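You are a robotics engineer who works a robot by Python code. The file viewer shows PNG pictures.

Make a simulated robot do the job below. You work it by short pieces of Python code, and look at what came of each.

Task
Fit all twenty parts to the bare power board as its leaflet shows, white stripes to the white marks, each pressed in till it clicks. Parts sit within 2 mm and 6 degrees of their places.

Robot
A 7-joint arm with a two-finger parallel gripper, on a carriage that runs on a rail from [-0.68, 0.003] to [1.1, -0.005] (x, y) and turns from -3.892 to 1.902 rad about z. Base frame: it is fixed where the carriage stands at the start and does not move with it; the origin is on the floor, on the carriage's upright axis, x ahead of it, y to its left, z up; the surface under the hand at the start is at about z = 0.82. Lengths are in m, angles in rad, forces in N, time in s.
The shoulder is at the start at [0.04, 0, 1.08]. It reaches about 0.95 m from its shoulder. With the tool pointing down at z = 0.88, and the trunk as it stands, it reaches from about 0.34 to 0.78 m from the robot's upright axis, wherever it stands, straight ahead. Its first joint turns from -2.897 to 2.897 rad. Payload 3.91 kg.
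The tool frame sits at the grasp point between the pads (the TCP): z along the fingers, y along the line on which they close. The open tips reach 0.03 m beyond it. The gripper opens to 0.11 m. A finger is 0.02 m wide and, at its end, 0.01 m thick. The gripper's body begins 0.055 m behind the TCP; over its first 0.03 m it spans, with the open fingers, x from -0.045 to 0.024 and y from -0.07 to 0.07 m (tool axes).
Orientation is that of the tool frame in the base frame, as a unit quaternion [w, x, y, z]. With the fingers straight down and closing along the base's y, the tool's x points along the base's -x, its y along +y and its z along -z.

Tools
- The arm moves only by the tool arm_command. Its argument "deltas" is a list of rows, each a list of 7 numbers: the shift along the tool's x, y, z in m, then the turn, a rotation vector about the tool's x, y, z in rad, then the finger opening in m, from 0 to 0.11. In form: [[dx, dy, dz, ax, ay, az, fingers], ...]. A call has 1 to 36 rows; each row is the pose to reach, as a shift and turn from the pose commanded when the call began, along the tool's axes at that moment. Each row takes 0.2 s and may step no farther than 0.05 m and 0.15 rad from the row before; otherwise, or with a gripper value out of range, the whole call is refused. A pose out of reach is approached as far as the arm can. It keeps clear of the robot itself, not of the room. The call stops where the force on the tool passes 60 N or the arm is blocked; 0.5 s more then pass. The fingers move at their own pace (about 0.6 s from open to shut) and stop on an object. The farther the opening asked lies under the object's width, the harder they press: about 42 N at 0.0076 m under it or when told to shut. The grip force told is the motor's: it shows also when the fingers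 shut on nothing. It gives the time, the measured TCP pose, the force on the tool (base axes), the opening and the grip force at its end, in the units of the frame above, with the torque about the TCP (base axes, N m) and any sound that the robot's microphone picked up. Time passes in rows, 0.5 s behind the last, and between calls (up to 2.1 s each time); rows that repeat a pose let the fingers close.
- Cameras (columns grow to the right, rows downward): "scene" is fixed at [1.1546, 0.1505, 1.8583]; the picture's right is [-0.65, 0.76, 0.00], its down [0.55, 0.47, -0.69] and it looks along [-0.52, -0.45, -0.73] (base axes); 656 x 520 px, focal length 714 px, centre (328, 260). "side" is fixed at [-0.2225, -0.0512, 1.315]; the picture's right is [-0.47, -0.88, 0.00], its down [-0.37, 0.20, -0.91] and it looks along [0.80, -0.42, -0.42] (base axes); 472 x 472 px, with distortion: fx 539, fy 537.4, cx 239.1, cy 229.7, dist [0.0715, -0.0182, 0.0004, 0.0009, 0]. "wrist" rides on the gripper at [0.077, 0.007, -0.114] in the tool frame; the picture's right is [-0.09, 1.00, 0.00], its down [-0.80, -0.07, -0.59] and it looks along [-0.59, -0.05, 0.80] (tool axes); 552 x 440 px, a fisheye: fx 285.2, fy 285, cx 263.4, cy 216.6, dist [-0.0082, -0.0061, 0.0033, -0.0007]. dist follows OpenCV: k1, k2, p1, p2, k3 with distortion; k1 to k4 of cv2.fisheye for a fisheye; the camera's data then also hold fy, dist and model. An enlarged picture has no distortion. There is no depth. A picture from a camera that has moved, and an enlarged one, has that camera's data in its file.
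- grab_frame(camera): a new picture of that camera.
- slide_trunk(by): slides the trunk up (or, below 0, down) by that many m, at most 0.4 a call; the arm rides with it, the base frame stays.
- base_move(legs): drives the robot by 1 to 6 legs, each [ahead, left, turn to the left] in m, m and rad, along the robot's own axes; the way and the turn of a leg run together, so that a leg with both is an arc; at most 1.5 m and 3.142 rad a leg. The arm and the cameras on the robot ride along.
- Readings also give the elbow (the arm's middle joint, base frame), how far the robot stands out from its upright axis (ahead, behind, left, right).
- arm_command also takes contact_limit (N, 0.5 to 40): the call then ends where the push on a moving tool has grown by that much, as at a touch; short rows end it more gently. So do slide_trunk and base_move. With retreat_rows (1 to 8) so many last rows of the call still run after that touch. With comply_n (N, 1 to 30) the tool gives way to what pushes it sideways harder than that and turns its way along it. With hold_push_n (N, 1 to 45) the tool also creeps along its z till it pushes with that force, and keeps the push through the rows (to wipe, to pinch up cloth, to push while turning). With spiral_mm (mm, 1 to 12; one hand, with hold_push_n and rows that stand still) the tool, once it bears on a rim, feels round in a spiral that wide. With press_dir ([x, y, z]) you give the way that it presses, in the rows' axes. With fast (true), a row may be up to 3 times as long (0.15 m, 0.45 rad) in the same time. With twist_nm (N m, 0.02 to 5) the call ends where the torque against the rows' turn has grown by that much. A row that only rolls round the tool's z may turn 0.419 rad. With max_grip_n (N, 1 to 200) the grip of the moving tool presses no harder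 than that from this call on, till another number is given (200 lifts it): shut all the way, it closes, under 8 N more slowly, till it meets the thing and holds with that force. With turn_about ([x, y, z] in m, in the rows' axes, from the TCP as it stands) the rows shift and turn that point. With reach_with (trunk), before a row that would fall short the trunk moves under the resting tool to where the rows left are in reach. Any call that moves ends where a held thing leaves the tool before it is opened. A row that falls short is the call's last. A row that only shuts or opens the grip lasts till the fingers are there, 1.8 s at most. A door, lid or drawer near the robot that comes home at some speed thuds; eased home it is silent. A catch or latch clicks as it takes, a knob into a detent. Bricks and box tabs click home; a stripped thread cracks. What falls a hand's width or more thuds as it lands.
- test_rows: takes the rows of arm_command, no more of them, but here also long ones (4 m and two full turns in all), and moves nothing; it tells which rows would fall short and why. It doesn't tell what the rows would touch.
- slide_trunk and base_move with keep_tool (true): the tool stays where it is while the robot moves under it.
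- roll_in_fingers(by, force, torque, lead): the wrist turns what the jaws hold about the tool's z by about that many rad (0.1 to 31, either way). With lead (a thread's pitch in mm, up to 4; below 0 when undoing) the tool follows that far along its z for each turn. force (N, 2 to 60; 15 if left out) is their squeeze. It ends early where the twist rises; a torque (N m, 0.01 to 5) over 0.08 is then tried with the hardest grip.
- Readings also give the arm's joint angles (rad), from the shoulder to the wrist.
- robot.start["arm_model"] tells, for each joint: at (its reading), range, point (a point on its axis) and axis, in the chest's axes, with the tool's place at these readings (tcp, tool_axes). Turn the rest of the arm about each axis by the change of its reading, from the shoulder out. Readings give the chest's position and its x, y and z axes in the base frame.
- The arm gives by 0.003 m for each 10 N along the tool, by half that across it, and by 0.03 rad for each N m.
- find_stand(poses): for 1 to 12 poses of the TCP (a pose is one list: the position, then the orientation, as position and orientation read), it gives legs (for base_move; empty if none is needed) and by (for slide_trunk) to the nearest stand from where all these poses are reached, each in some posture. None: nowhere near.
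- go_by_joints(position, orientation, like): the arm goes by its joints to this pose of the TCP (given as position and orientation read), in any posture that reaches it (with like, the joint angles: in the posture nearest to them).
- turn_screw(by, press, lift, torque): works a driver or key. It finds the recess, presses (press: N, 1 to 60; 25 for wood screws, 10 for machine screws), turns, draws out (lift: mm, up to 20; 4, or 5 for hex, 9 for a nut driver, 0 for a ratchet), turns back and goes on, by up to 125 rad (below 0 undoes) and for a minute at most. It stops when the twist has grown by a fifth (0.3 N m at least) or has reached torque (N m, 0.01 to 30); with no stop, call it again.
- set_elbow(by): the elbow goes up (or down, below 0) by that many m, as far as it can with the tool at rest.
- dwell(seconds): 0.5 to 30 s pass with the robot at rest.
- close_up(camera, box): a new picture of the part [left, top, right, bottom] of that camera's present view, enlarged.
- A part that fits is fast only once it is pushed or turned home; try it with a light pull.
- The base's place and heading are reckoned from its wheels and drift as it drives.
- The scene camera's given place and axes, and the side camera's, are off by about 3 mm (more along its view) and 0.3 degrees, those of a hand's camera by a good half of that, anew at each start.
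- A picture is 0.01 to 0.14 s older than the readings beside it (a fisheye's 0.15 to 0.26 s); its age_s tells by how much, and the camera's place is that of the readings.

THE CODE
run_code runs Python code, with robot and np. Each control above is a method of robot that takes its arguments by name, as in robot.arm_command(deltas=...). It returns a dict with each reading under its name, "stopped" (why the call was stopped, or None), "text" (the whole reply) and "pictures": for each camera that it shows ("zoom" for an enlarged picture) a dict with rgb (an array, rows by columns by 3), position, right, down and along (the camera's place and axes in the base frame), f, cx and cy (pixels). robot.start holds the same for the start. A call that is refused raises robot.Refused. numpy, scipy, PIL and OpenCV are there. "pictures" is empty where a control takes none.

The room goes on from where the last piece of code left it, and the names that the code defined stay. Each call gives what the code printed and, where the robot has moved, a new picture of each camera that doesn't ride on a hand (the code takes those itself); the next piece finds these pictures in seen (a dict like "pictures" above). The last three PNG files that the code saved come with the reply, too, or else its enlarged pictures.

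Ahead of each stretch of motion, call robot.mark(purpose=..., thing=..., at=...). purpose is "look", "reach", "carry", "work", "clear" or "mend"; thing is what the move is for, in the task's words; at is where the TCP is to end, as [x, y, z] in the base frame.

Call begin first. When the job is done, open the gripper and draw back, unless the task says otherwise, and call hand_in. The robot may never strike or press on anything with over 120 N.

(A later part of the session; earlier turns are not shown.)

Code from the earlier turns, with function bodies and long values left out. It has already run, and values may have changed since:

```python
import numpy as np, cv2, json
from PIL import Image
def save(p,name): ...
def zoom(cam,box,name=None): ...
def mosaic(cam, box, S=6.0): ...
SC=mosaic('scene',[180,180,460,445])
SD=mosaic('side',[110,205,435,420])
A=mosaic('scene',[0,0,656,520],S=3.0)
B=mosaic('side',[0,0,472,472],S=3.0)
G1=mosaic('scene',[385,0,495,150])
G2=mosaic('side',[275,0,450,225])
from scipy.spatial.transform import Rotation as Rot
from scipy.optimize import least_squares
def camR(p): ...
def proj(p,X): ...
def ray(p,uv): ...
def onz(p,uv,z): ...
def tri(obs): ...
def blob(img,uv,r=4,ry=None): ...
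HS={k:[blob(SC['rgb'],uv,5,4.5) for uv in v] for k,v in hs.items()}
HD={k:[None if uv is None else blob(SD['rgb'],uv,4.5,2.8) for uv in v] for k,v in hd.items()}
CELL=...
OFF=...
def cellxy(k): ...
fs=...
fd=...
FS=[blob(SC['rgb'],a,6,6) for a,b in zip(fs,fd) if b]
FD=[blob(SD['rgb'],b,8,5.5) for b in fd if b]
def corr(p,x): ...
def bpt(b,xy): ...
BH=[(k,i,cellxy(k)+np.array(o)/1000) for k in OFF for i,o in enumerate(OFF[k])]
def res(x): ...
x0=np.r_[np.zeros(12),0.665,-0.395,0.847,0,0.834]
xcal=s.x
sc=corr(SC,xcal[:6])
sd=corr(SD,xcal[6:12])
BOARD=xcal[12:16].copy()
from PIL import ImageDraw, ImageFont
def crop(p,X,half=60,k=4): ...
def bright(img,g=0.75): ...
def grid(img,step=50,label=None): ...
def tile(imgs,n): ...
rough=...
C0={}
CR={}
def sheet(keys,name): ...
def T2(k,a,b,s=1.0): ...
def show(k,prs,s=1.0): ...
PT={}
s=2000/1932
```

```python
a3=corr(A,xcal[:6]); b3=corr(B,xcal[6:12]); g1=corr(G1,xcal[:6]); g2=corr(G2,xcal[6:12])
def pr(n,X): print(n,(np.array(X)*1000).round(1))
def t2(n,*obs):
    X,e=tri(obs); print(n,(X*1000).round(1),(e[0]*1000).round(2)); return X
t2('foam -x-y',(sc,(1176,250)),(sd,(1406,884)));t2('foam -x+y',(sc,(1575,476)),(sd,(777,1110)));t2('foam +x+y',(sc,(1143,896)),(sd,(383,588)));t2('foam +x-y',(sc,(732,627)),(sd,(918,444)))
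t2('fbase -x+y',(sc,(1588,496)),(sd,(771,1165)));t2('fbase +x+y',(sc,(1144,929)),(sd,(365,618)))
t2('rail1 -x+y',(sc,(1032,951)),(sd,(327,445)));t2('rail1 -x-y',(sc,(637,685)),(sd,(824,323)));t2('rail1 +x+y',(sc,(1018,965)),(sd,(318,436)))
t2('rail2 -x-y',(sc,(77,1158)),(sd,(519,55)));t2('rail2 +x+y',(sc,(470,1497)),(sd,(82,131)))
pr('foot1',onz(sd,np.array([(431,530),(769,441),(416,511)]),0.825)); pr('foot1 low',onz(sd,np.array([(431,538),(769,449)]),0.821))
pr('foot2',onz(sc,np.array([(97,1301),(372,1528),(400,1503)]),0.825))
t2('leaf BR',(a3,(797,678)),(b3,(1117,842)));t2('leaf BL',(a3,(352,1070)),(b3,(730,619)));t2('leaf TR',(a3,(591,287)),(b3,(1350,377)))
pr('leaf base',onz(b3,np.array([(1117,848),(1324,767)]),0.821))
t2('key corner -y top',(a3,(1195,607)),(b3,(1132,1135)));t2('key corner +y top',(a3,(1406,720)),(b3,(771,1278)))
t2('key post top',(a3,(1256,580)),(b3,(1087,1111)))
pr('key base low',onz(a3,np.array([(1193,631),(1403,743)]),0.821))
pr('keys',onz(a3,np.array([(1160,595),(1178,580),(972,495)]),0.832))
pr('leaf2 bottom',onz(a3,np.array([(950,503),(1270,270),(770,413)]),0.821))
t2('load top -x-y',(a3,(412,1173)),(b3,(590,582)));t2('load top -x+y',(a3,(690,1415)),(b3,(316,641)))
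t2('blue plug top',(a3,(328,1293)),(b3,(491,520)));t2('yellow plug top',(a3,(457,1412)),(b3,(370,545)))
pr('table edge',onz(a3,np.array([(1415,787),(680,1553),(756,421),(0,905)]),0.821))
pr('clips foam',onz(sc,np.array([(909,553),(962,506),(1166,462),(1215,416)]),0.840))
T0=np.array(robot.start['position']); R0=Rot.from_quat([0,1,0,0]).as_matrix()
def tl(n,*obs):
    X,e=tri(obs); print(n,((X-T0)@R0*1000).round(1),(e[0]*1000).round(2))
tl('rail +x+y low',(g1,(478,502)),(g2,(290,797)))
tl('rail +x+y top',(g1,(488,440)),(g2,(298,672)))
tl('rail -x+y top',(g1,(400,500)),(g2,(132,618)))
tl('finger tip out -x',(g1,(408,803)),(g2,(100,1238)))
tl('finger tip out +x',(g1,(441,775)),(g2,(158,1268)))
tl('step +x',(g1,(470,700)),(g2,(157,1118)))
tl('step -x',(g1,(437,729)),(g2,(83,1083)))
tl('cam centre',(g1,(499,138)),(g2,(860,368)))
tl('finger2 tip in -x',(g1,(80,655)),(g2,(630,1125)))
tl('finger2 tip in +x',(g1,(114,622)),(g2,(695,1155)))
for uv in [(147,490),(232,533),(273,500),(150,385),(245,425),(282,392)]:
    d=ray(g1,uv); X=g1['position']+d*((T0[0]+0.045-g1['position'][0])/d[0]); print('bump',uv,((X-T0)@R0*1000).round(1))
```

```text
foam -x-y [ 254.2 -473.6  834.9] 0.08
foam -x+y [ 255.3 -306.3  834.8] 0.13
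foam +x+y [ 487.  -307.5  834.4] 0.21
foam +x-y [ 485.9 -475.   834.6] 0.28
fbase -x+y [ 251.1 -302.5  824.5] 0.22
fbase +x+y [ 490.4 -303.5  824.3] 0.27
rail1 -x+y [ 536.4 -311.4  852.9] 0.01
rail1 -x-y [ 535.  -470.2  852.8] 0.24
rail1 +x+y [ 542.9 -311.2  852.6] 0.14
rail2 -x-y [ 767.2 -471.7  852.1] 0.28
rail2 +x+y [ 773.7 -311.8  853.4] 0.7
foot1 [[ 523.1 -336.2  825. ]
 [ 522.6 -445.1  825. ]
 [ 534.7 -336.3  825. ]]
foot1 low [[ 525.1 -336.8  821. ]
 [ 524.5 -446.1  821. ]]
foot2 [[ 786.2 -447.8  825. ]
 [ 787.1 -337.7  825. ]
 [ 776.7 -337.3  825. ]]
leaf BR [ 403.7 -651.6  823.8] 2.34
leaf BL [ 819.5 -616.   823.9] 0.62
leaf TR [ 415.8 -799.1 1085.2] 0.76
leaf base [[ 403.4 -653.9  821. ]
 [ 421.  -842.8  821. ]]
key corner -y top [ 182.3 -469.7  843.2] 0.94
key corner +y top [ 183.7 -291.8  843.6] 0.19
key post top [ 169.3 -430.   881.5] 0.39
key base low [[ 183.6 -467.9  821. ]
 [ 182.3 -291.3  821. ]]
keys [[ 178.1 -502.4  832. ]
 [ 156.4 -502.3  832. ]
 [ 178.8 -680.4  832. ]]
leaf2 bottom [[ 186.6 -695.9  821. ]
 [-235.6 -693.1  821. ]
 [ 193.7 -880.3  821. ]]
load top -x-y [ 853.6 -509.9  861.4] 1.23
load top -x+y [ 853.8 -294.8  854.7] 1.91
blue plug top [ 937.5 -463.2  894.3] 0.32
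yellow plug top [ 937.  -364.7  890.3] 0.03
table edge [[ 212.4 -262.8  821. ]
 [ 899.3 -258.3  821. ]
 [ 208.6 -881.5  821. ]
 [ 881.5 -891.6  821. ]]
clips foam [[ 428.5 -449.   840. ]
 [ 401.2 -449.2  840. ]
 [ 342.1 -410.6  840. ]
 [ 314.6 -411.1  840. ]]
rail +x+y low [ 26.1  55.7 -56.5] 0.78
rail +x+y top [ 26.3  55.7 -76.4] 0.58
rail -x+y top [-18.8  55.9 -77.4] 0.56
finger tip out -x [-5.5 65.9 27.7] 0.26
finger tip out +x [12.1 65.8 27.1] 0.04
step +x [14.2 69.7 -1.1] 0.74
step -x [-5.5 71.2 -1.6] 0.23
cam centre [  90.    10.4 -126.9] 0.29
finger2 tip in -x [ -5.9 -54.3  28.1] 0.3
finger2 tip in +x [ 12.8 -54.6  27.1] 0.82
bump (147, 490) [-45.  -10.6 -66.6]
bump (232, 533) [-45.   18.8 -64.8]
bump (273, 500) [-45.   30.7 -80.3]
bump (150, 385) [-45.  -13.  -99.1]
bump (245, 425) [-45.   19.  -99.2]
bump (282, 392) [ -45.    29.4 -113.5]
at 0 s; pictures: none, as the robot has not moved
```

```python
from scipy.spatial import ConvexHull
from scipy.ndimage import map_coordinates, gaussian_filter
import itertools
def rbox(lo,hi,r=0.0):
    lo=np.array(lo,float);hi=np.array(hi,float);V=[]
    dirs=[(1,0,0),(0,1,0),(0,0,1),(.707,.707,0),(.707,0,.707),(0,.707,.707),(.577,.577,.577)] if r>0 else [(0,0,0)]
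    for s in itertools.product((-1,1),repeat=3):
        s=np.array(s);c=np.where(s>0,hi-r,lo+r)
        for d in dirs: V.append(c+r*s*np.array(d))
    return np.array(V)
def rev(prof,c=(0,0,0),n=36,ax=2):
    t=np.arange(n)*2*np.pi/n;V=np.vstack([np.c_[r*np.cos(t),r*np.sin(t),np.full(n,z)] for r,z in prof])
    if ax==0: V=V[:,[2,0,1]]
    if ax==1: V=V[:,[0,2,1]]
    return V+np.array(c,float)
def pin(x,y,L=6.0): return rev([(0.6,0),(0.6,-L+1.5),(0.2,-L)],(x,y,0),n=10)
KIND={'R':'R','Fa':'F','Fb':'F','AC':'AC','DC':'DC','CX':'CX','CYa':'CY','CYb':'CY','L1':'L1','L2':'L2','Ga':'G','Gb':'G','T1':'T1','Ba':'B','Bb':'B','Bc':'B','Sa':'S','Sb':'S','K':'K','BR':'BR'}
PINS={'R':OFF['R'],'F':[],'AC':OFF['AC'],'DC':OFF['DC'],'CX':OFF['CX'],'CY':OFF['CY1'],'L1':OFF['L1'],'L2':OFF['L2'],'G':OFF['C16a'],'T1':OFF['T1'],'B':OFF['C25a'],'S':OFF['S1'],'K':OFF['C400'],'BR':OFF['BR']}
DIM={'R':[25.5,10,11.5],'F':[32,3.25],'AC':[24.5,17.5,16.5],'DC':[24,10,12.5],'CX':[22,11,17],'CY':[7.2,3.1,10,6.3,2.5,3.5],'L1':[9,20],'L2':[6.8,20],'G':[6.2,19],'T1':[28,10.5,26],'B':[7.8,26],'S':[23.5,28,-8,2],'K':[11,34],'BR':[24,5,16]}
def model(kind,d=None):
    d=DIM[kind] if d is None else d; P=[];Ls=[]
    if kind in('R','AC','DC','CX','BR'):
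        r={'R':0.8,'AC':1.0,'DC':0.4,'CX':1.0,'BR':0.5}[kind]
        P=[rbox((-d[0]/2,-d[1]/2,0),(d[0]/2,d[1]/2,d[2]),r)]
    elif kind=='F':
        h=d[0]/2;r=d[1]
        P=[rev([(r-.4,-h),(r,-h+.4),(r,-h+6)],ax=0),rev([(r-.4,h),(r,h-.4),(r,h-6)],ax=0),rev([(r-.25,-h+6),(r-.25,h-6)],ax=0)]
    elif kind=='CY':
        P=[rev([(d[0]-1.6,-d[1]),(d[0]-.4,-d[1]*.6),(d[0],-.6),(d[0],.6),(d[0]-.4,d[1]*.6),(d[0]-1.6,d[1])],(0,0,d[2]),ax=1),rbox((-d[3],-d[4],0),(d[3],d[4],d[5]),1.4)]
    elif kind in('L1','L2'):
        P=[rev([(d[0]-.3,0),(d[0],.3),(d[0],d[1]-.3),(d[0]-.3,d[1])])]
    elif kind in('G','B','K'):
        r=d[0];c=0.14*r
        P=[rev([(r-.3,0),(r,.4),(r,d[1]-c),(r-c,d[1])])]
        for sg in(-1,1):
            a=np.pi/2+sg*np.radians(SA); n=np.array([np.cos(a),np.sin(a),0]); Ls.append((n*(r+.05)+[0,0,4],n*(r+.05)+[0,0,d[1]-2],n))
    elif kind=='T1':
        P=[rbox((-d[0]/2,-d[1]/2,3),(d[0]/2,d[1]/2,d[2]),0.3),rbox((-9.5,-11.5,7),(9.5,11.5,22.5),2.5),rbox((-12,-11,0),(12,11,3),0.3)]
    elif kind=='S':
        P=[rbox((-d[0]/2,d[2],0),(d[0]/2,d[3],d[1]),0.1),rbox((-5.2,d[3],0),(5.2,d[3]+5,17),0.3)]
    nb=len(P)
    P+=[pin(x,y) for x,y in PINS[kind]]
    return [p/1000 for p in P],[(a/1000,b/1000,n) for a,b,n in Ls],nb
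SA=26
def mkT(R,p):
    T=np.eye(4);T[:3,:3]=R;T[:3,3]=p;return T
def ap(T,X): return np.asarray(X)@T[:3,:3].T+T[:3,3]
inv=np.linalg.inv
def occluded(C,X,eqs,eps=2e-4):
    D=X-C;Ln=np.linalg.norm(D,axis=1);D=D/Ln[:,None];occ=np.zeros(len(X),bool)
    for E in eqs:
        den=D@E[:,:3].T;num=-(E[:,:3]@C+E[:,3])[None,:]
        with np.errstate(divide='ignore',invalid='ignore'): t=num/den
        t0=np.where(den<0,t,-np.inf).max(1);t1=np.where(den>0,t,np.inf).min(1)
        occ|=(t0<t1)&(t0<Ln-eps)&(t1>0)
    return occ
def ctrl(p,T,kind,d,occ_eqs=(),step=0.0005):
    P,Ls,nb=model(kind,d);W=[ap(T,v) for v in P];eq=[np.unique(ConvexHull(w).equations.round(7),axis=0) for w in W];out=[]
    for j,w in enumerate(W):
        uv=proj(p,w);h=ConvexHull(uv).vertices;S=[]
        pxm=p['f']/np.linalg.norm(w.mean(0)-p['position']);acc=0
        for i0,i1 in zip(h,np.roll(h,-1)):
            e=uv[i1]-uv[i0];l=np.linalg.norm(e)
            if l<1e-6: continue
            n=np.array([e[1],-e[0]])/l;st=step*pxm*(0.5 if j>=nb else 1)
            while acc<l:
                S.append((j,i0,i1,acc/l,n[0],n[1]));acc+=st
            acc-=l
        S=np.array(S);X=w[S[:,1].astype(int)]*(1-S[:,3:4])+w[S[:,2].astype(int)]*S[:,3:4]
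        ok=~occluded(p['position'],X,[e for i,e in enumerate(eq) if i!=j]+list(occ_eqs),-1e-4)
        if j>=nb: ok&=ap(inv(T),X)[:,2]<-0.0008
        elif nb>1:
            far=p['position']+(X-p['position'])*1.2
            ok&=~occluded(p['position'],far,[e for i,e in enumerate(eq[:nb]) if i!=j])
        out.append(S[ok])
    for j,(a,b,n) in enumerate(Ls):
        A_,B_=ap(T,a),ap(T,b);v=p['position']-A_;v/=np.linalg.norm(v)
        if (T[:3,:3]@n)@v<0.25: continue
        t=np.linspace(0,1,int(np.linalg.norm(b-a)/step));X=A_+(B_-A_)*t[:,None];e=proj(p,B_)-proj(p,A_);e/=np.linalg.norm(e)
        ok=~occluded(p['position'],X,list(occ_eqs))
        out.append(np.c_[np.full(len(t),len(P)+j),0*t,0*t+1,t,0*t+e[1],0*t-e[0]][ok])
    return np.vstack(out)
def cpts(S,kind,d):
    P,Ls,nb=model(kind,d);P=P+[np.array([a,b]) for a,b,n in Ls];o=np.cumsum([0]+[len(v) for v in P]);V=np.vstack(P);b=o[S[:,0].astype(int)]
    return V[b+S[:,1].astype(int)]*(1-S[:,3:4])+V[b+S[:,2].astype(int)]*S[:,3:4]
def edges(p,uv,n,Rpx,sm):
    key='_g%.1f'%sm
    if key not in p: p[key]=[gaussian_filter(np.sqrt(p['rgb'][...,c]/255.),sm) for c in range(3)]
    Rpx=max(Rpx,2.0);s=np.linspace(-Rpx,Rpx,41);ds=max(sm,0.8)
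    def samp(o):
        q=uv[:,None,:]+n[:,None,:]*(s+o)[None,:,None]
        return np.stack([map_coordinates(g,[q[...,1],q[...,0]],order=1,mode='nearest') for g in p[key]],-1)
    g=np.linalg.norm(samp(ds)-samp(-ds),axis=-1)
    pk=np.zeros_like(g,bool);pk[:,1:-1]=(g[:,1:-1]>=g[:,:-2])&(g[:,1:-1]>g[:,2:])
    sc_=np.sqrt(g)*np.exp(-(s/Rpx)**2*1.0)*pk;i=sc_.argmax(1).clip(1,39);r=np.arange(len(uv))
    den=g[r,i-1]-2*g[r,i]+g[r,i+1];off=s[i]+np.clip(0.5*(g[r,i-1]-g[r,i+1])/np.where(den==0,-1,den),-1,1)*(s[1]-s[0])
    H,W=p['rgb'].shape[:2];ins=(uv[:,0]>4)&(uv[:,0]<W-5)&(uv[:,1]>4)&(uv[:,1]<H-5)
    return off,np.clip((g[r,i]-0.015)/0.06,0,1)*(sc_.max(1)>0)*ins
def dT(x): return mkT(Rot.from_rotvec(x[3:6]).as_matrix(),x[:3])
def fit(views,T,kind,occ=(),fitdim=False,radii=(1.2,0.8,0.5,0.35,0.3),prior=(0.002,0.1),extra=None,verbose=False):
    d=np.array(DIM[kind],float);d0=d.copy();x=np.zeros(6);T0_=T.copy()
    for R_ in radii:
        Tc=T0_@dT(x);O=[]
        for p in views:
            S=ctrl(p,Tc,kind,d,p.get('occ',occ))
            if len(S)==0: continue
            pxm=p['f']/((Tc[:3,3]-p['position'])@p['along'])/1000
            uv=proj(p,ap(Tc,cpts(S,kind,d)));n=S[:,4:6]
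            off,w=edges(p,uv,n,R_*pxm,round(max(0.6,0.08*pxm),1));O.append((p,S,uv+n*off[:,None],n,w*p.get('w',1.0),pxm,cpts(S,kind,d)))
        def rs(y):
            Tc=T0_@dT(y[:6]);dd=y[6:]*1000 if fitdim else d
            r=[w*((proj(p,ap(Tc,cpts(S,kind,dd) if fitdim else X))-t)*n).sum(1)/pxm/(0.12*R_/0.3) for p,S,t,n,w,pxm,X in O]
            r+=[y[:3]/prior[0],y[3:6]/prior[1]]
            if fitdim: r.append((dd-d0)/2)
            if extra: r.append(extra(Tc))
            return np.concatenate(r)
        s=least_squares(rs,np.r_[x,d/1000] if fitdim else x,loss='cauchy',x_scale=np.r_[[1e-3]*3,[.05]*3,[1e-3]*(len(d) if fitdim else 0)],max_nfev=20)
        x=s.x[:6]
        if fitdim: d=s.x[6:]*1000
    e=np.abs(s.fun[:-6]);return T0_@dT(x),d,float(np.median(e[e>0])*0.12)
def overlay(p,T,kind,d=None,occ=(),col=(255,0,255)):
    S=ctrl(p,T,kind,d,p.get('occ',occ));img=bright(p['rgb']).copy()
    if len(S):
        for u in proj(p,ap(T,cpts(S,kind,d))): cv2.circle(img,(int(round(u[0]*16)),int(round(u[1]*16))),20,col,-1,cv2.LINE_AA,4)
    return img
def frame(z,x=None,y=None):
    z=np.array(z,float);z/=np.linalg.norm(z)
    if x is not None:
        x=np.array(x,float);x-=z*(x@z);x/=np.linalg.norm(x);y=np.cross(z,x)
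    else:
        y=np.array(y,float);y-=z*(y@z);y/=np.linalg.norm(y);x=np.cross(y,z)
    return np.c_[x,y,z]
def lying(t1,t2,a,stripe=False):
    t1=np.array(t1)/1000;t2=np.array(t2)/1000;e=t1-t2;h=np.array([e[1],-e[0],0]);h/=np.linalg.norm(h)
    if h[:2]@np.array(a)<0:h=-h
    return mkT(frame(h,y=e) if stripe else frame(h,x=e),(t1+t2)/2+h*0.006)
P0={}
P0['R']=lying((282.1,-543.6,826),(261.6,-539.2,826),(0,1))
P0['DC']=lying((416.3,-570.9,826),(412.6,-557.4,826),(-1,0))
P0['CX']=lying((378.9,-276,826.5),(387,-260.4,826.5),(1,0))
P0['CYa']=lying((228.9,-411.9,824.1),(236.9,-406.7,824.1),(1,-1))
P0['L1']=lying((447.9,-291.4,830.8),(445.3,-280.8,828.8),(1,0))
P0['L2']=lying((377,-579.5,827.9),(383.5,-574.9,827.9),(1,-1))
P0['Gb']=lying((620.9,-300.8,826.9),(616.5,-298.4,827.7),(0,1),True)
P0['Ba']=lying((301.1,-615.2,828),(306.4,-620.6,829.4),(-1,-1),True)
h=np.array([-0.24,-0.97,0]);P0['Ga']=mkT(frame(h,y=(-2.7,0.7,4.3)),(0.28335,-0.48585,0.8272))
tb=[onz(CR['CYb'][0],np.array(u),0.8242) for u in[(439,213),(362,211)]];c=onz(CR['CYb'][0],np.array((235,231)),0.8273)
h=tb[1]-tb[0];h/=np.linalg.norm(h);P0['CYb']=mkT(frame(h,y=(0,0,1)),c-h*0.010-[0,0,0.0031])
tp,e=tri([(CR['Bb'][0],(337,440)),(CR['Bb'][1],(56,256))]);rt,e=tri([(CR['Bb'][0],(325,380)),(CR['Bb'][1],(105,258))]);r2,e=tri([(CR['Bb'][0],(229,378)),(CR['Bb'][1],(110,205))]);print(tp,rt,r2)
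h=C0['Bb']-(rt+r2)/2;h[2]=0;P0['Bb']=mkT(frame(h,y=rt-r2),(rt+r2)/2)
st=onz(CR['Bc'][0],np.array((185,133)),0.8615)-np.array([0.3075,-0.3804,0.8615]);P0['Bc']=mkT(frame((0,0,1),y=st),(0.3075,-0.3804,0.835))
kb=[onz(CR['K'][0],np.array(u),z) for u,z in[((163,325),0.837),((113,385),0.827)]];print(kb)
P0['K']=mkT(frame((-1,0.0,0),y=(0,0.05,1)),(kb[0]+kb[1])/2)
P0['AC']=mkT(frame((0,0,1),x=(1,0.015,0)),(0.4297,-0.3344,0.835))
P0['T1']=mkT(frame((0,0,1),x=(12.3,24.6,0)),(0.5172,-0.4642,0.827))
def sinkT(b1,b2,f):
    b1,b2,f=[np.array(v)/1000 for v in(b1,b2,f)];R=frame((0,0,1),y=np.cross((0,0,1),b1-b2))
    if R[:2,1]@(b1-f)[:2]<0:R=R@np.diag([-1,-1,1])
    c=(b1+b2)/2-R[:,1]*0.002;c[2]=0.827;return mkT(R,c)
P0['Sa']=sinkT((547.6,-578.5,0),(545.6,-555.2,0),(557.3,-577.8,0));P0['Sb']=sinkT((591.8,-519.6,0),(581,-498.9,0),(582.8,-523.7,0))
for k,z,e1,e2 in[('Fa',0.8242,(60,272),(443,226)),('Fb',0.8381,(213,390),(283,110))]:
    a,b=[onz(CR[k][0],np.array(u),z) for u in(e1,e2)];P0[k]=mkT(frame((0,0,1),x=a-b),(a+b)/2)
def eqs(V): return np.unique(ConvexHull(V).equations.round(7),axis=0)
OCC=[eqs(rbox((0.2547,-0.4743,0.82),(0.4865,-0.3069,0.8347))),eqs(rbox((0.5355,-0.471,0.82),(0.543,-0.311,0.853))),eqs(rbox((0,-0.47,0.82),(0.183,-0.291,0.8435)))]
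PW={};ims=[];FD_={}
for k in P0:
    vs=[crop(sc,C0[k],80,2),crop(sd,C0[k],110,2)]
    oc=OCC+([eqs(ap(P0['Bb'],model('B')[0][0]))] if k=='CYb' else [])
    T,d,e=fit(vs,P0[k],KIND[k],oc,fitdim=True,radii=(2,1.5,1.2,0.8,0.5,0.35,0.3));PW[k]=T;FD_[k]=d
    print(k,(T[:3,3]*1000).round(1),'z',T[:3,2].round(3),'y',T[:3,1].round(3),d.round(2),round(e,3))
    ims+=[cv2.resize(overlay(v,T,KIND[k],d,oc),(320,320),interpolation=cv2.INTER_AREA) for v in vs]
save(tile(ims[:18],6),'a.png');save(tile(ims[18:],6),'b.png')
```

```text
[ 0.5186 -0.3669  0.828 ] [ 0.5152 -0.3708  0.8287] [ 0.5213 -0.3747  0.8307]
[array([ 0.2357, -0.3671,  0.837 ]), array([ 0.2355, -0.3712,  0.827 ])]
R [ 273.2 -535.4  825.9] z [0.221 0.975 0.002] y [-0.017  0.006 -1.   ] [26.04  9.83 11.64] 0.033
DC [ 408.6 -565.7  825.9] z [-0.964 -0.265 -0.002] y [-0.002  0.001  1.   ] [23.99  9.82 12.86] 0.036
CX [ 388.3 -271.   826.6] z [ 0.888 -0.46  -0.002] y [-0.002  0.002 -1.   ] [21.99 11.03 17.01] 0.039
CYa [ 236.2 -414.3  824.1] z [ 0.517 -0.856 -0.021] y [-0.014  0.016 -1.   ] [7.58 3.12 9.51 6.32 2.59 4.49] 0.05
L1 [ 452.3 -284.8  829.9] z [ 0.976  0.216 -0.008] y [ 0.051 -0.263 -0.963] [ 8.86 20.18] 0.041
L2 [ 383.7 -581.9  828. ] z [ 0.561 -0.828 -0.006] y [ 0.021  0.021 -1.   ] [ 6.85 20.03] 0.064
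Gb [ 621.5 -294.6  827.1] z [0.501 0.865 0.03 ] y [ 0.808 -0.455 -0.374] [ 6.   18.28] 0.053
Ba [ 299.4 -622.1  828.7] z [-0.726 -0.687  0.007] y [-0.679  0.716 -0.159] [ 7.94 25.13] 0.071
Ga [ 283.3 -485.6  827.2] z [-0.257 -0.966 -0.001] y [-0.475  0.126  0.871] [ 6.35 18.15] 0.056
CYb [ 495.9 -400.3  824.7] z [ 0.598 -0.8   -0.045] y [ 0.04  -0.027  0.999] [7.44 3.23 9.51 8.03 1.62 4.75] 0.05
Bb [ 517.6 -373.7  828.9] z [-0.649 -0.761  0.002] y [-0.751  0.639 -0.165] [ 8.03 25.19] 0.044
Bc [ 307.6 -380.5  835.9] z [ 0.004 -0.005  1.   ] y [ 0.499 -0.867 -0.007] [ 7.86 25.71] 0.05
K [ 235.7 -369.4  831.8] z [-0.999  0.04   0.02 ] y [ 0.003 -0.375  0.927] [10.89 35.19] 0.048
AC [ 430.1 -334.4  836. ] z [-0.018 -0.002  1.   ] y [-0.015  1.     0.001] [24.48 17.64 15.53] 0.022
T1 [ 517.4 -464.2  827.2] z [-0.003 -0.001  1.   ] y [-0.887  0.462 -0.003] [27.97 10.69 25.45] 0.05
Sa [ 547.9 -566.8  827. ] z [-0.002  0.001  1.   ] y [-0.997 -0.08  -0.002] [23.62 27.67 -8.68  1.36] 0.032
Sb [ 585.1 -509.7  827.1] z [-0.005  0.     1.   ] y [0.878 0.478 0.004] [23.86 27.59 -7.8   1.51] 0.064
Fa [ 462.8 -546.7  824. ] z [ 0.004 -0.011  1.   ] y [0.643 0.766 0.006] [31.85  3.17] 0.035
Fb [ 356.9 -414.3  838.1] z [-0.035  0.076  0.996] y [-0.46   0.884 -0.084] [32.07  3.22] 0.033
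at 0 s; pictures: a.png, b.png
```

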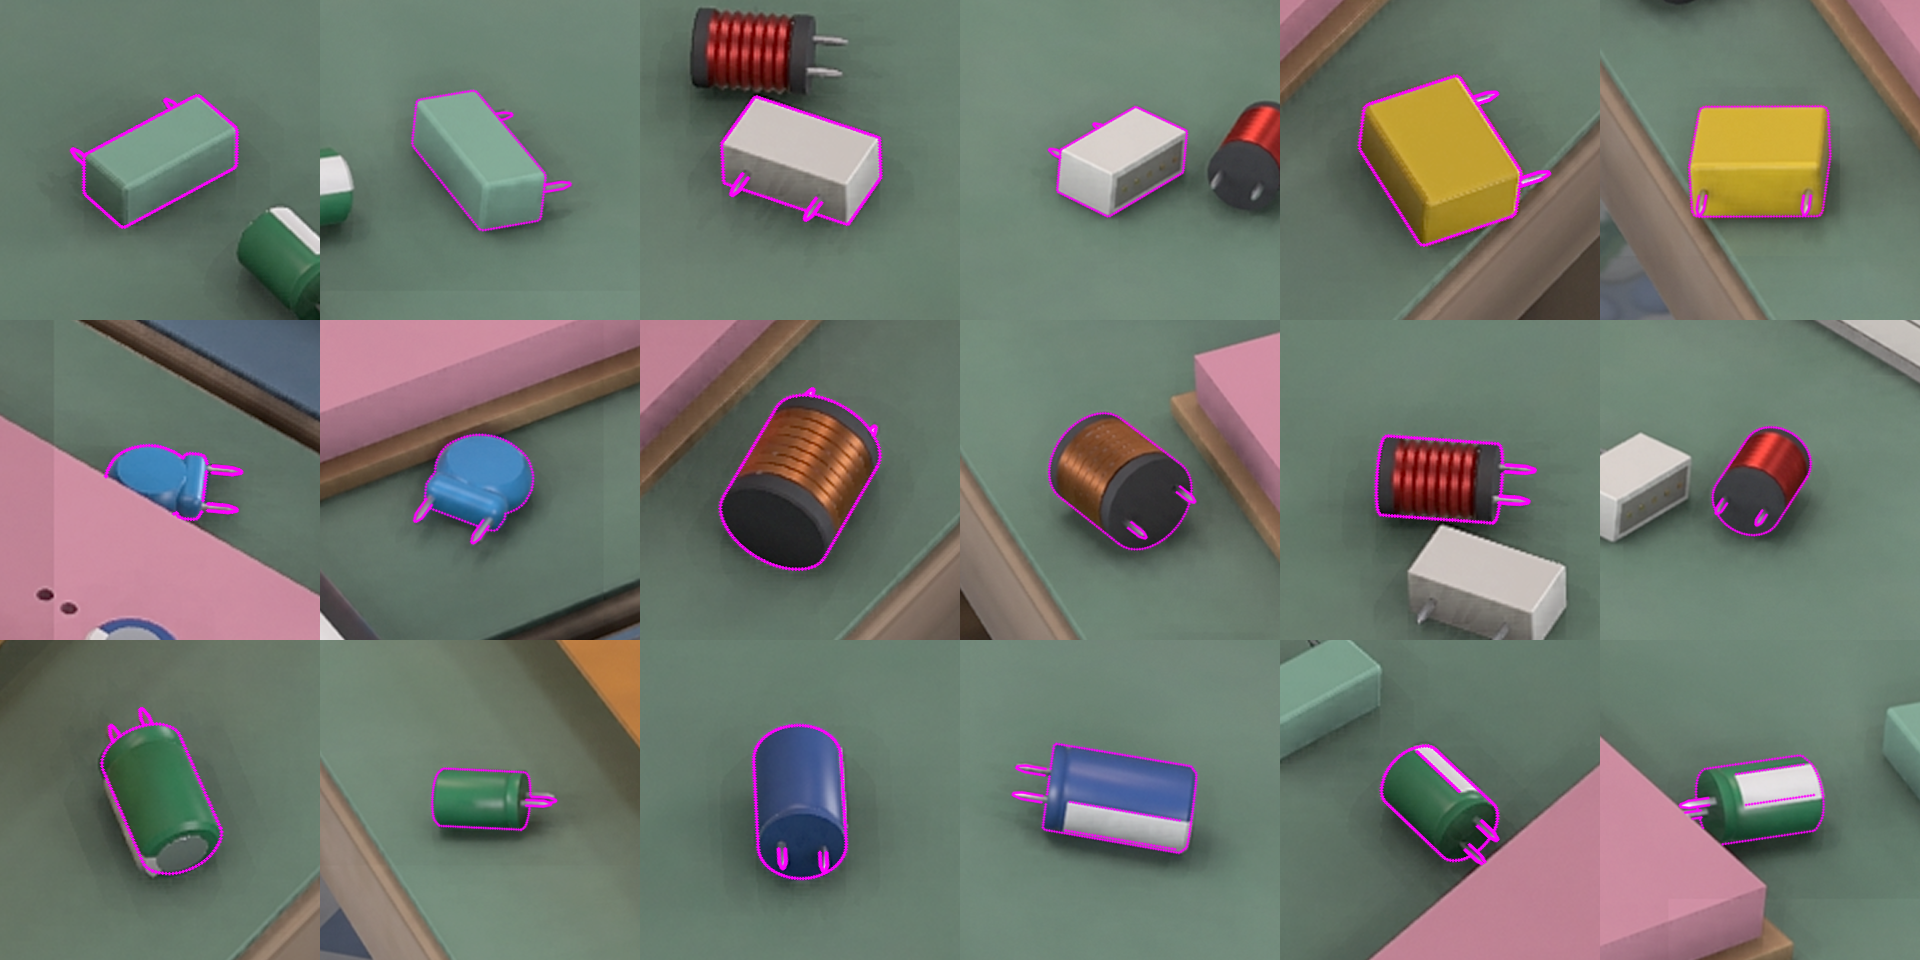

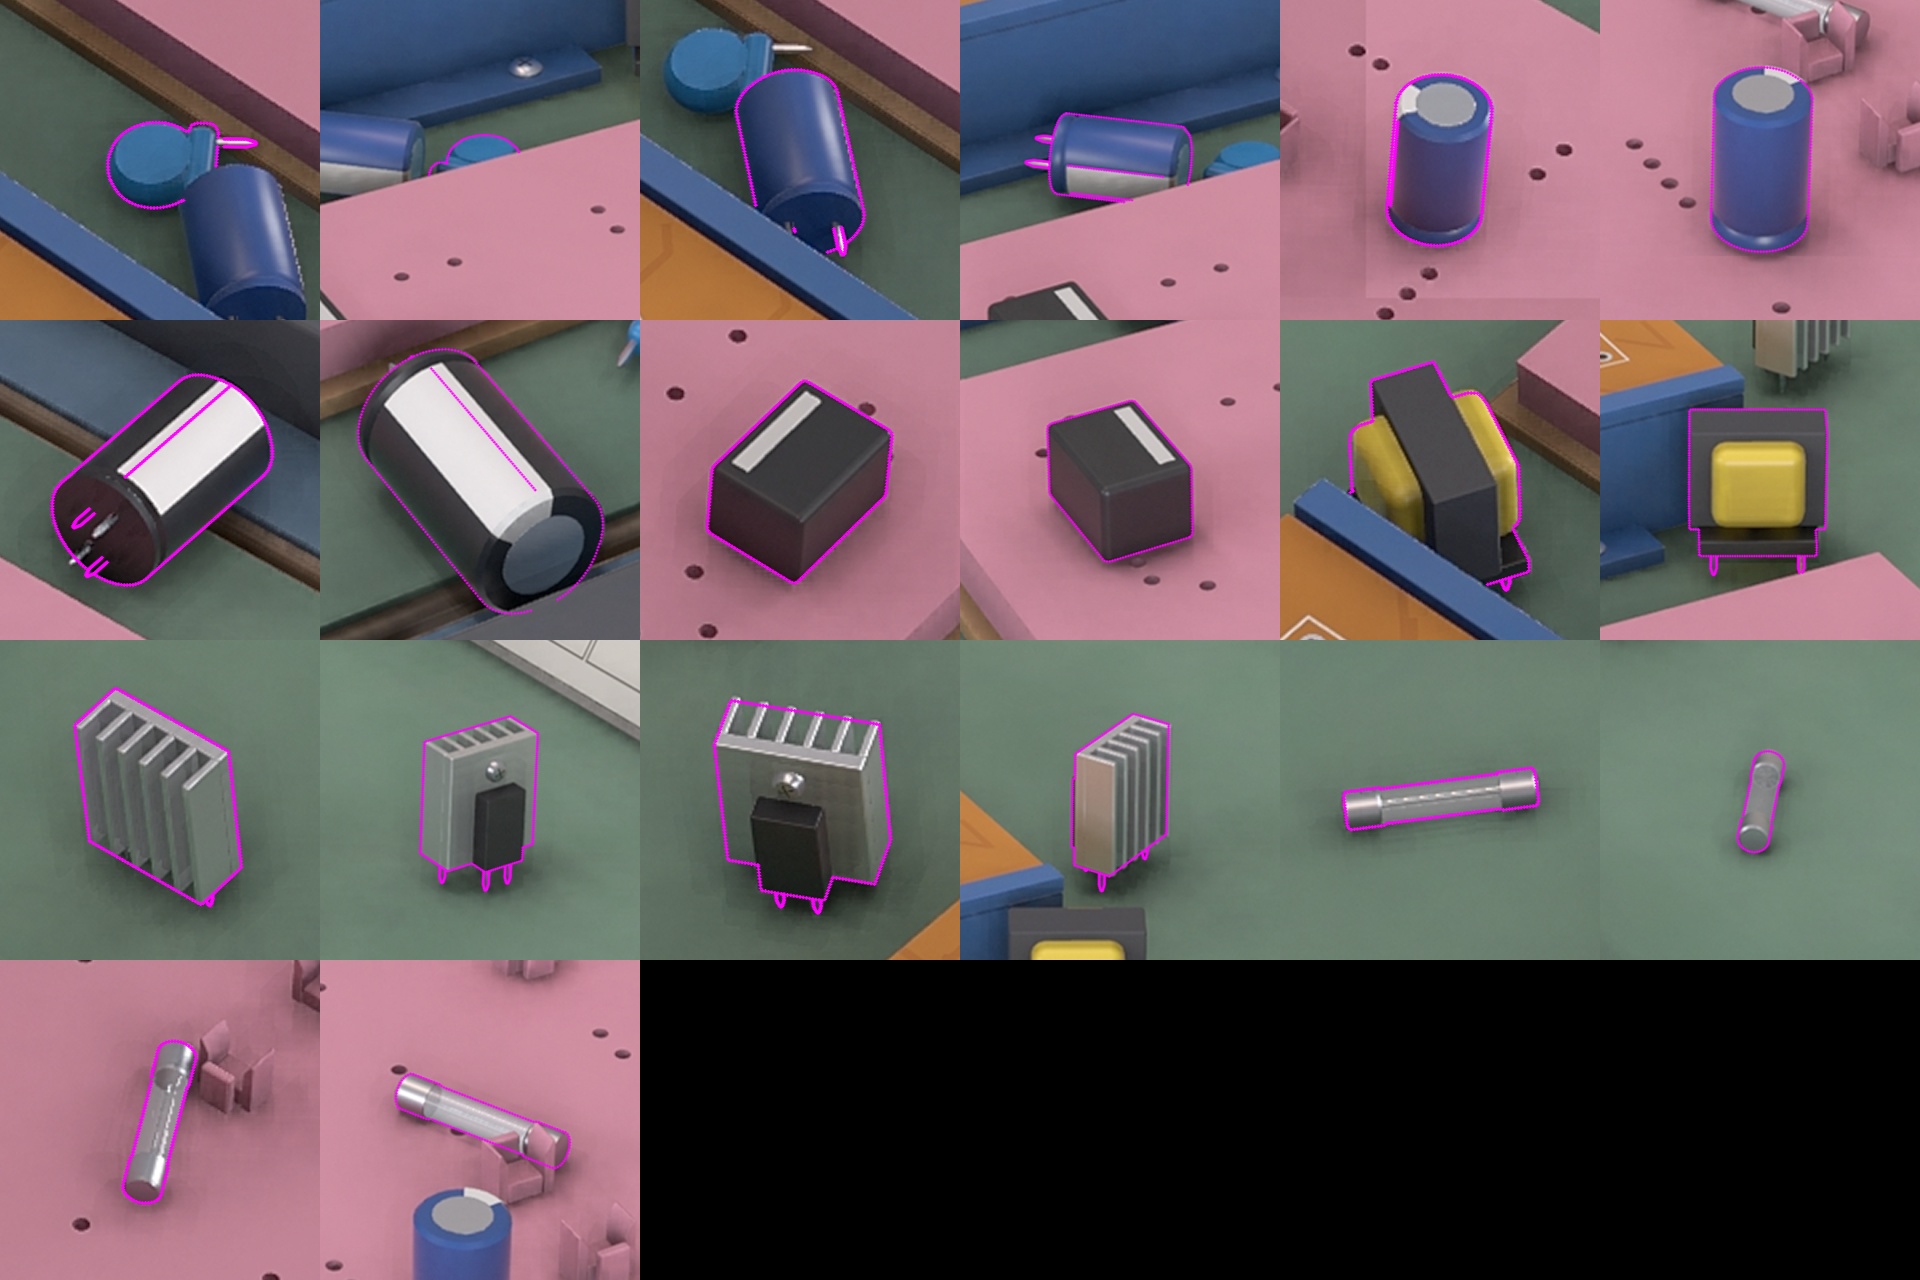

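```python
DIM.update({'R':[26,10,11.7],'F':[32,3.2],'AC':[24.4,17.6,15.6],'DC':[24,10,12.9],'CX':[22,11,17],'CY':[7.5,3.1,9.5,6.3,2.6,4.5],'L1':[8.9,20.1],'L2':[6.9,20],'G':[6.2,18.1],'T1':[28,10.7,25.5],'B':[7.95,25.1],'S':[23.8,27.7,-8.4,1.4],'K':[10.95,35.1]})
SA=29
P0['K']=mkT(frame((-1,0.04,0),y=(0,0.12,1)),(0.2357,-0.3694,0.8319))
ims=[]
for k in PW:
    vs=[crop(sc,C0[k],80,2),crop(sd,C0[k],110,2)]
    oc=OCC+([eqs(ap(PW['Bb'],model('B')[0][0]))] if k=='CYb' else [])
    T,d,e=fit(vs,P0[k] if k=='K' else PW[k],KIND[k],oc,radii=(1.2,0.8,0.5,0.35,0.3));PW[k]=T
    print(k,(T[:3,3]*1000).round(1),'z',T[:3,2].round(3),'y',T[:3,1].round(3),round(e,3))
    if k in('K','Ga','CYb'): ims+=[cv2.resize(overlay(v,T,KIND[k],d,oc),(320,320),interpolation=cv2.INTER_AREA) for v in vs]
save(tile(ims,6),'a.png')
ims=[];CL={}
for k in('F1','F2'):
    X=bpt(BOARD,cellxy(k))+[0,0,0.005]
    CL[k]=(crop(sc,X,75,6),crop(sd,X,75,6)); ims+=[grid(bright(v['rgb'])) for v in CL[k]]
save(tile(ims,2),'b.png')
```

```text
R [ 273.2 -535.4  825.9] z [0.223 0.975 0.001] y [-0.02   0.006 -1.   ] 0.061
DC [ 408.6 -565.7  825.9] z [-0.963 -0.268 -0.002] y [-0.001 -0.005  1.   ] 0.063
CX [ 388.3 -271.   826.6] z [ 0.888 -0.46  -0.   ] y [ 0.     0.001 -1.   ] 0.04
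CYa [ 236.2 -414.3  824.1] z [ 0.516 -0.856 -0.014] y [-0.01  0.01 -1.  ] 0.051
L1 [ 452.3 -284.8  829.8] z [ 0.976  0.216 -0.007] y [ 0.05  -0.258 -0.965] 0.04
L2 [ 383.7 -581.9  828. ] z [ 0.562 -0.827 -0.008] y [ 0.019  0.022 -1.   ] 0.063
Gb [ 621.7 -294.5  827.1] z [0.505 0.863 0.016] y [ 0.813 -0.469 -0.345] 0.054
Ba [ 299.4 -622.2  828.7] z [-0.729 -0.684  0.004] y [-0.67   0.713 -0.209] 0.065
Ga [ 283.4 -485.6  827.3] z [-0.257 -0.966 -0.008] y [-0.541  0.137  0.83 ] 0.067
CYb [ 496.1 -400.2  825. ] z [ 0.58  -0.812 -0.069] y [ 0.05  -0.049  0.998] 0.052
Bb [ 517.6 -373.7  829. ] z [-0.648 -0.762  0.006] y [-0.744  0.63  -0.222] 0.069
Bc [ 307.7 -380.4  836.1] z [ 0.004 -0.008  1.   ] y [ 0.467 -0.884 -0.009] 0.078
K [ 235.6 -369.4  831.8] z [-0.999  0.042  0.017] y [0.023 0.142 0.99 ] 0.054
AC [ 430.1 -334.4  835.9] z [-0.018 -0.003  1.   ] y [-0.015  1.     0.002] 0.026
T1 [ 517.4 -464.2  827.1] z [-0.002 -0.001  1.   ] y [-0.886  0.463 -0.001] 0.052
Sa [ 548.  -566.9  827. ] z [-0.005  0.006  1.   ] y [-0.997 -0.083 -0.005] 0.04
Sb [ 585.2 -509.7  827. ] z [-0.001 -0.002  1.   ] y [0.881 0.473 0.002] 0.062
Fa [ 462.8 -546.8  824. ] z [-0.014 -0.032  0.999] y [0.643 0.765 0.033] 0.039
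Fb [ 356.9 -414.3  838.1] z [-0.038  0.082  0.996] y [-0.46   0.883 -0.091] 0.035
at 0 s; pictures: a.png, b.png
```

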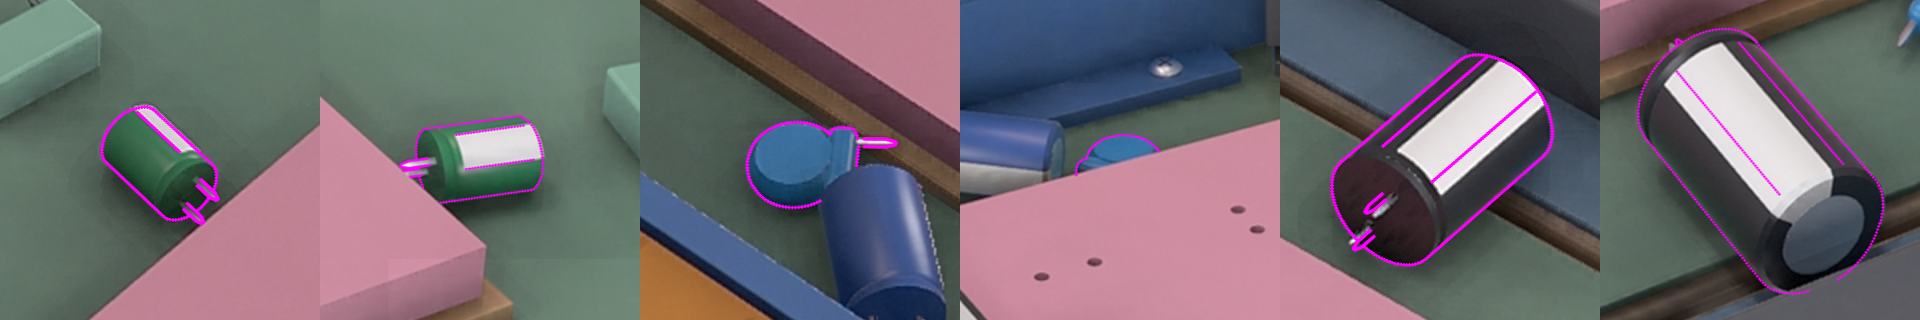

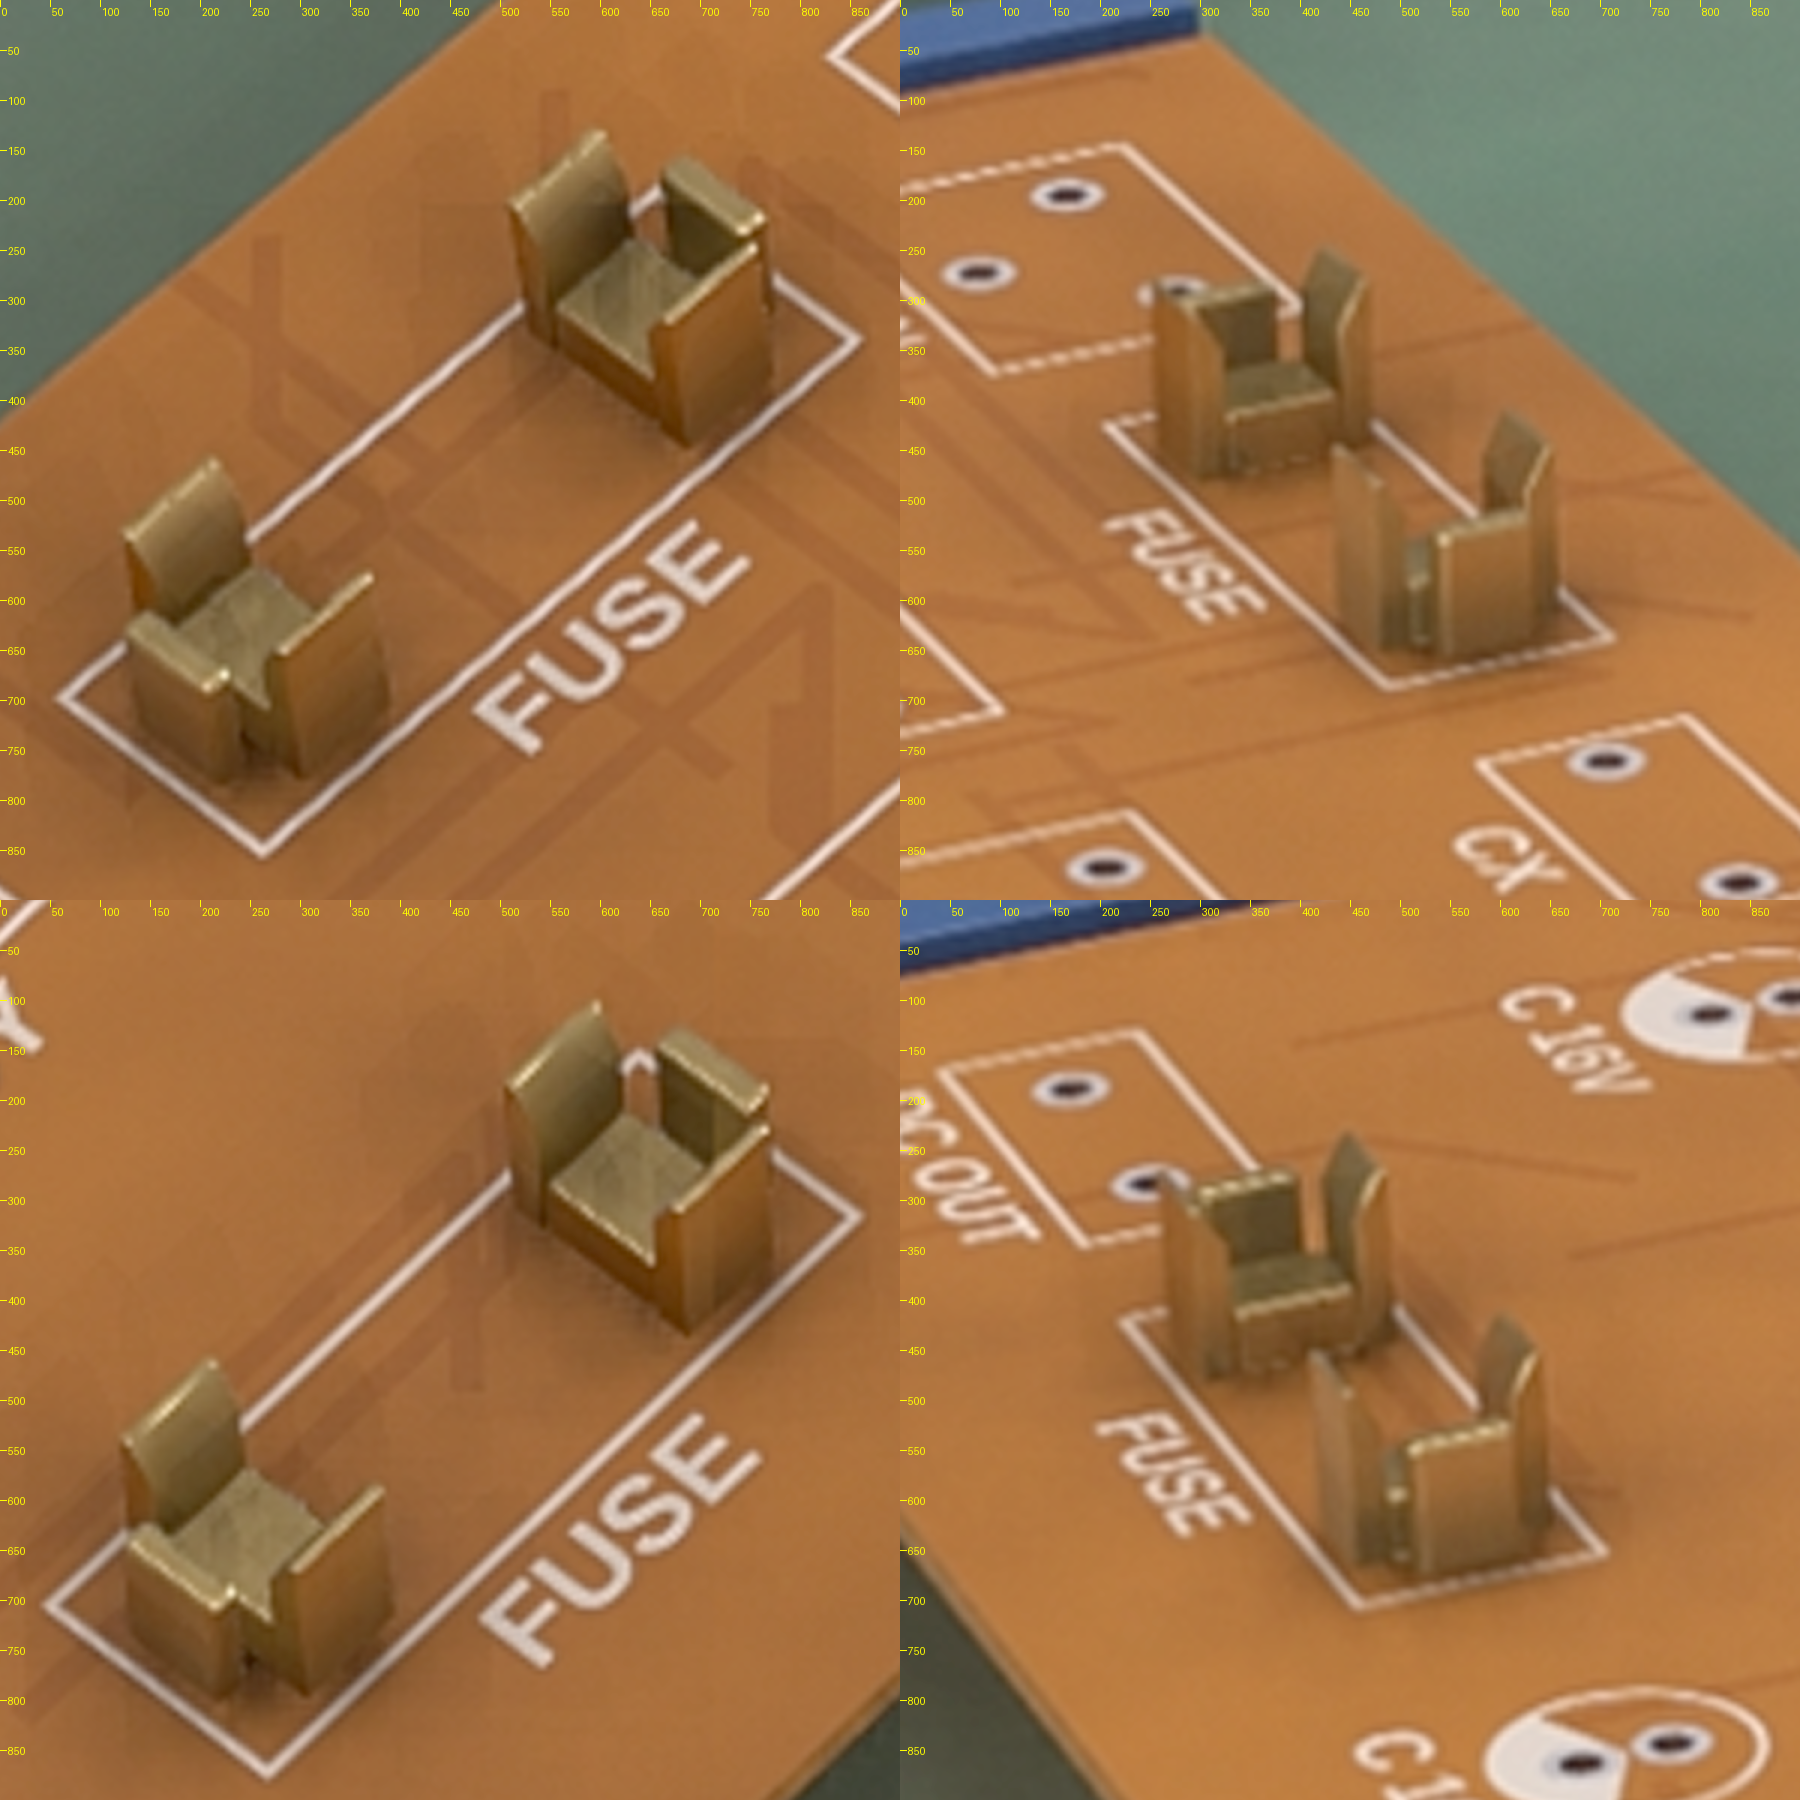

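```python
Xc=bpt(BOARD,cellxy('F2'))
for a,b in [((213,461),(484,270)),((126,540),(448,231)),((380,589),(296,305)),((293,668),(263,272)),((508,186),(604,416)),((596,104),(637,450)),((676,308),(413,452)),((765,228),(451,492)),((250,568),(447,386)),((233,690),(300,290)),((765,187),(515,548))]:
    X,e=tri([(CL['F2'][0],a),(CL['F2'][1],b)]);print(((X-Xc)*1000).round(1),(e[0]*1000).round(2))
k='K';vs=[crop(sc,C0[k],80,2),crop(sd,C0[k],110,2)]
T,d,e=fit(vs,mkT(frame((-1,0.04,0),y=(0,0.42,0.91)),(0.2357,-0.3694,0.8319)),'K',OCC);PW[k]=T
print(k,(T[:3,3]*1000).round(1),'z',T[:3,2].round(3),'y',T[:3,1].round(3),round(e,3))
save(tile([overlay(v,T,'K',d,OCC) for v in vs],2),'a.png')
# look along the far edge and under the board for the bridge
v1=crop(sc,np.array([0.65,-0.48,0.83]),420,1.5);v2=crop(sd,np.array([0.66,-0.39,0.83]),420,1.5)
save(tile([bright(v1['rgb'],0.55),bright(v2['rgb'],0.55)],2),'b.png')
```

```text
[ 9.9 -5.4 10.5] 0.21
[15.6 -5.4 10.5] 0.12
[10.1  5.2 10.6] 0.2
[15.6  5.1 10.4] 0.05
[-10.   -5.3  10.1] 0.11
[-15.7  -5.2  10.6] 0.16
[-9.9  5.3 10.4] 0.04
[-15.8   5.3  10.5] 0.19
[10.2 -3.1  4. ] 0.02
[17.2  2.7  8.1] 0.09
[-18.6   2.8   7.9] 0.0
K [ 235.6 -369.3  831.9] z [-0.999  0.038  0.015] y [0.029 0.379 0.925] 0.067
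at 0 s; pictures: a.png
```

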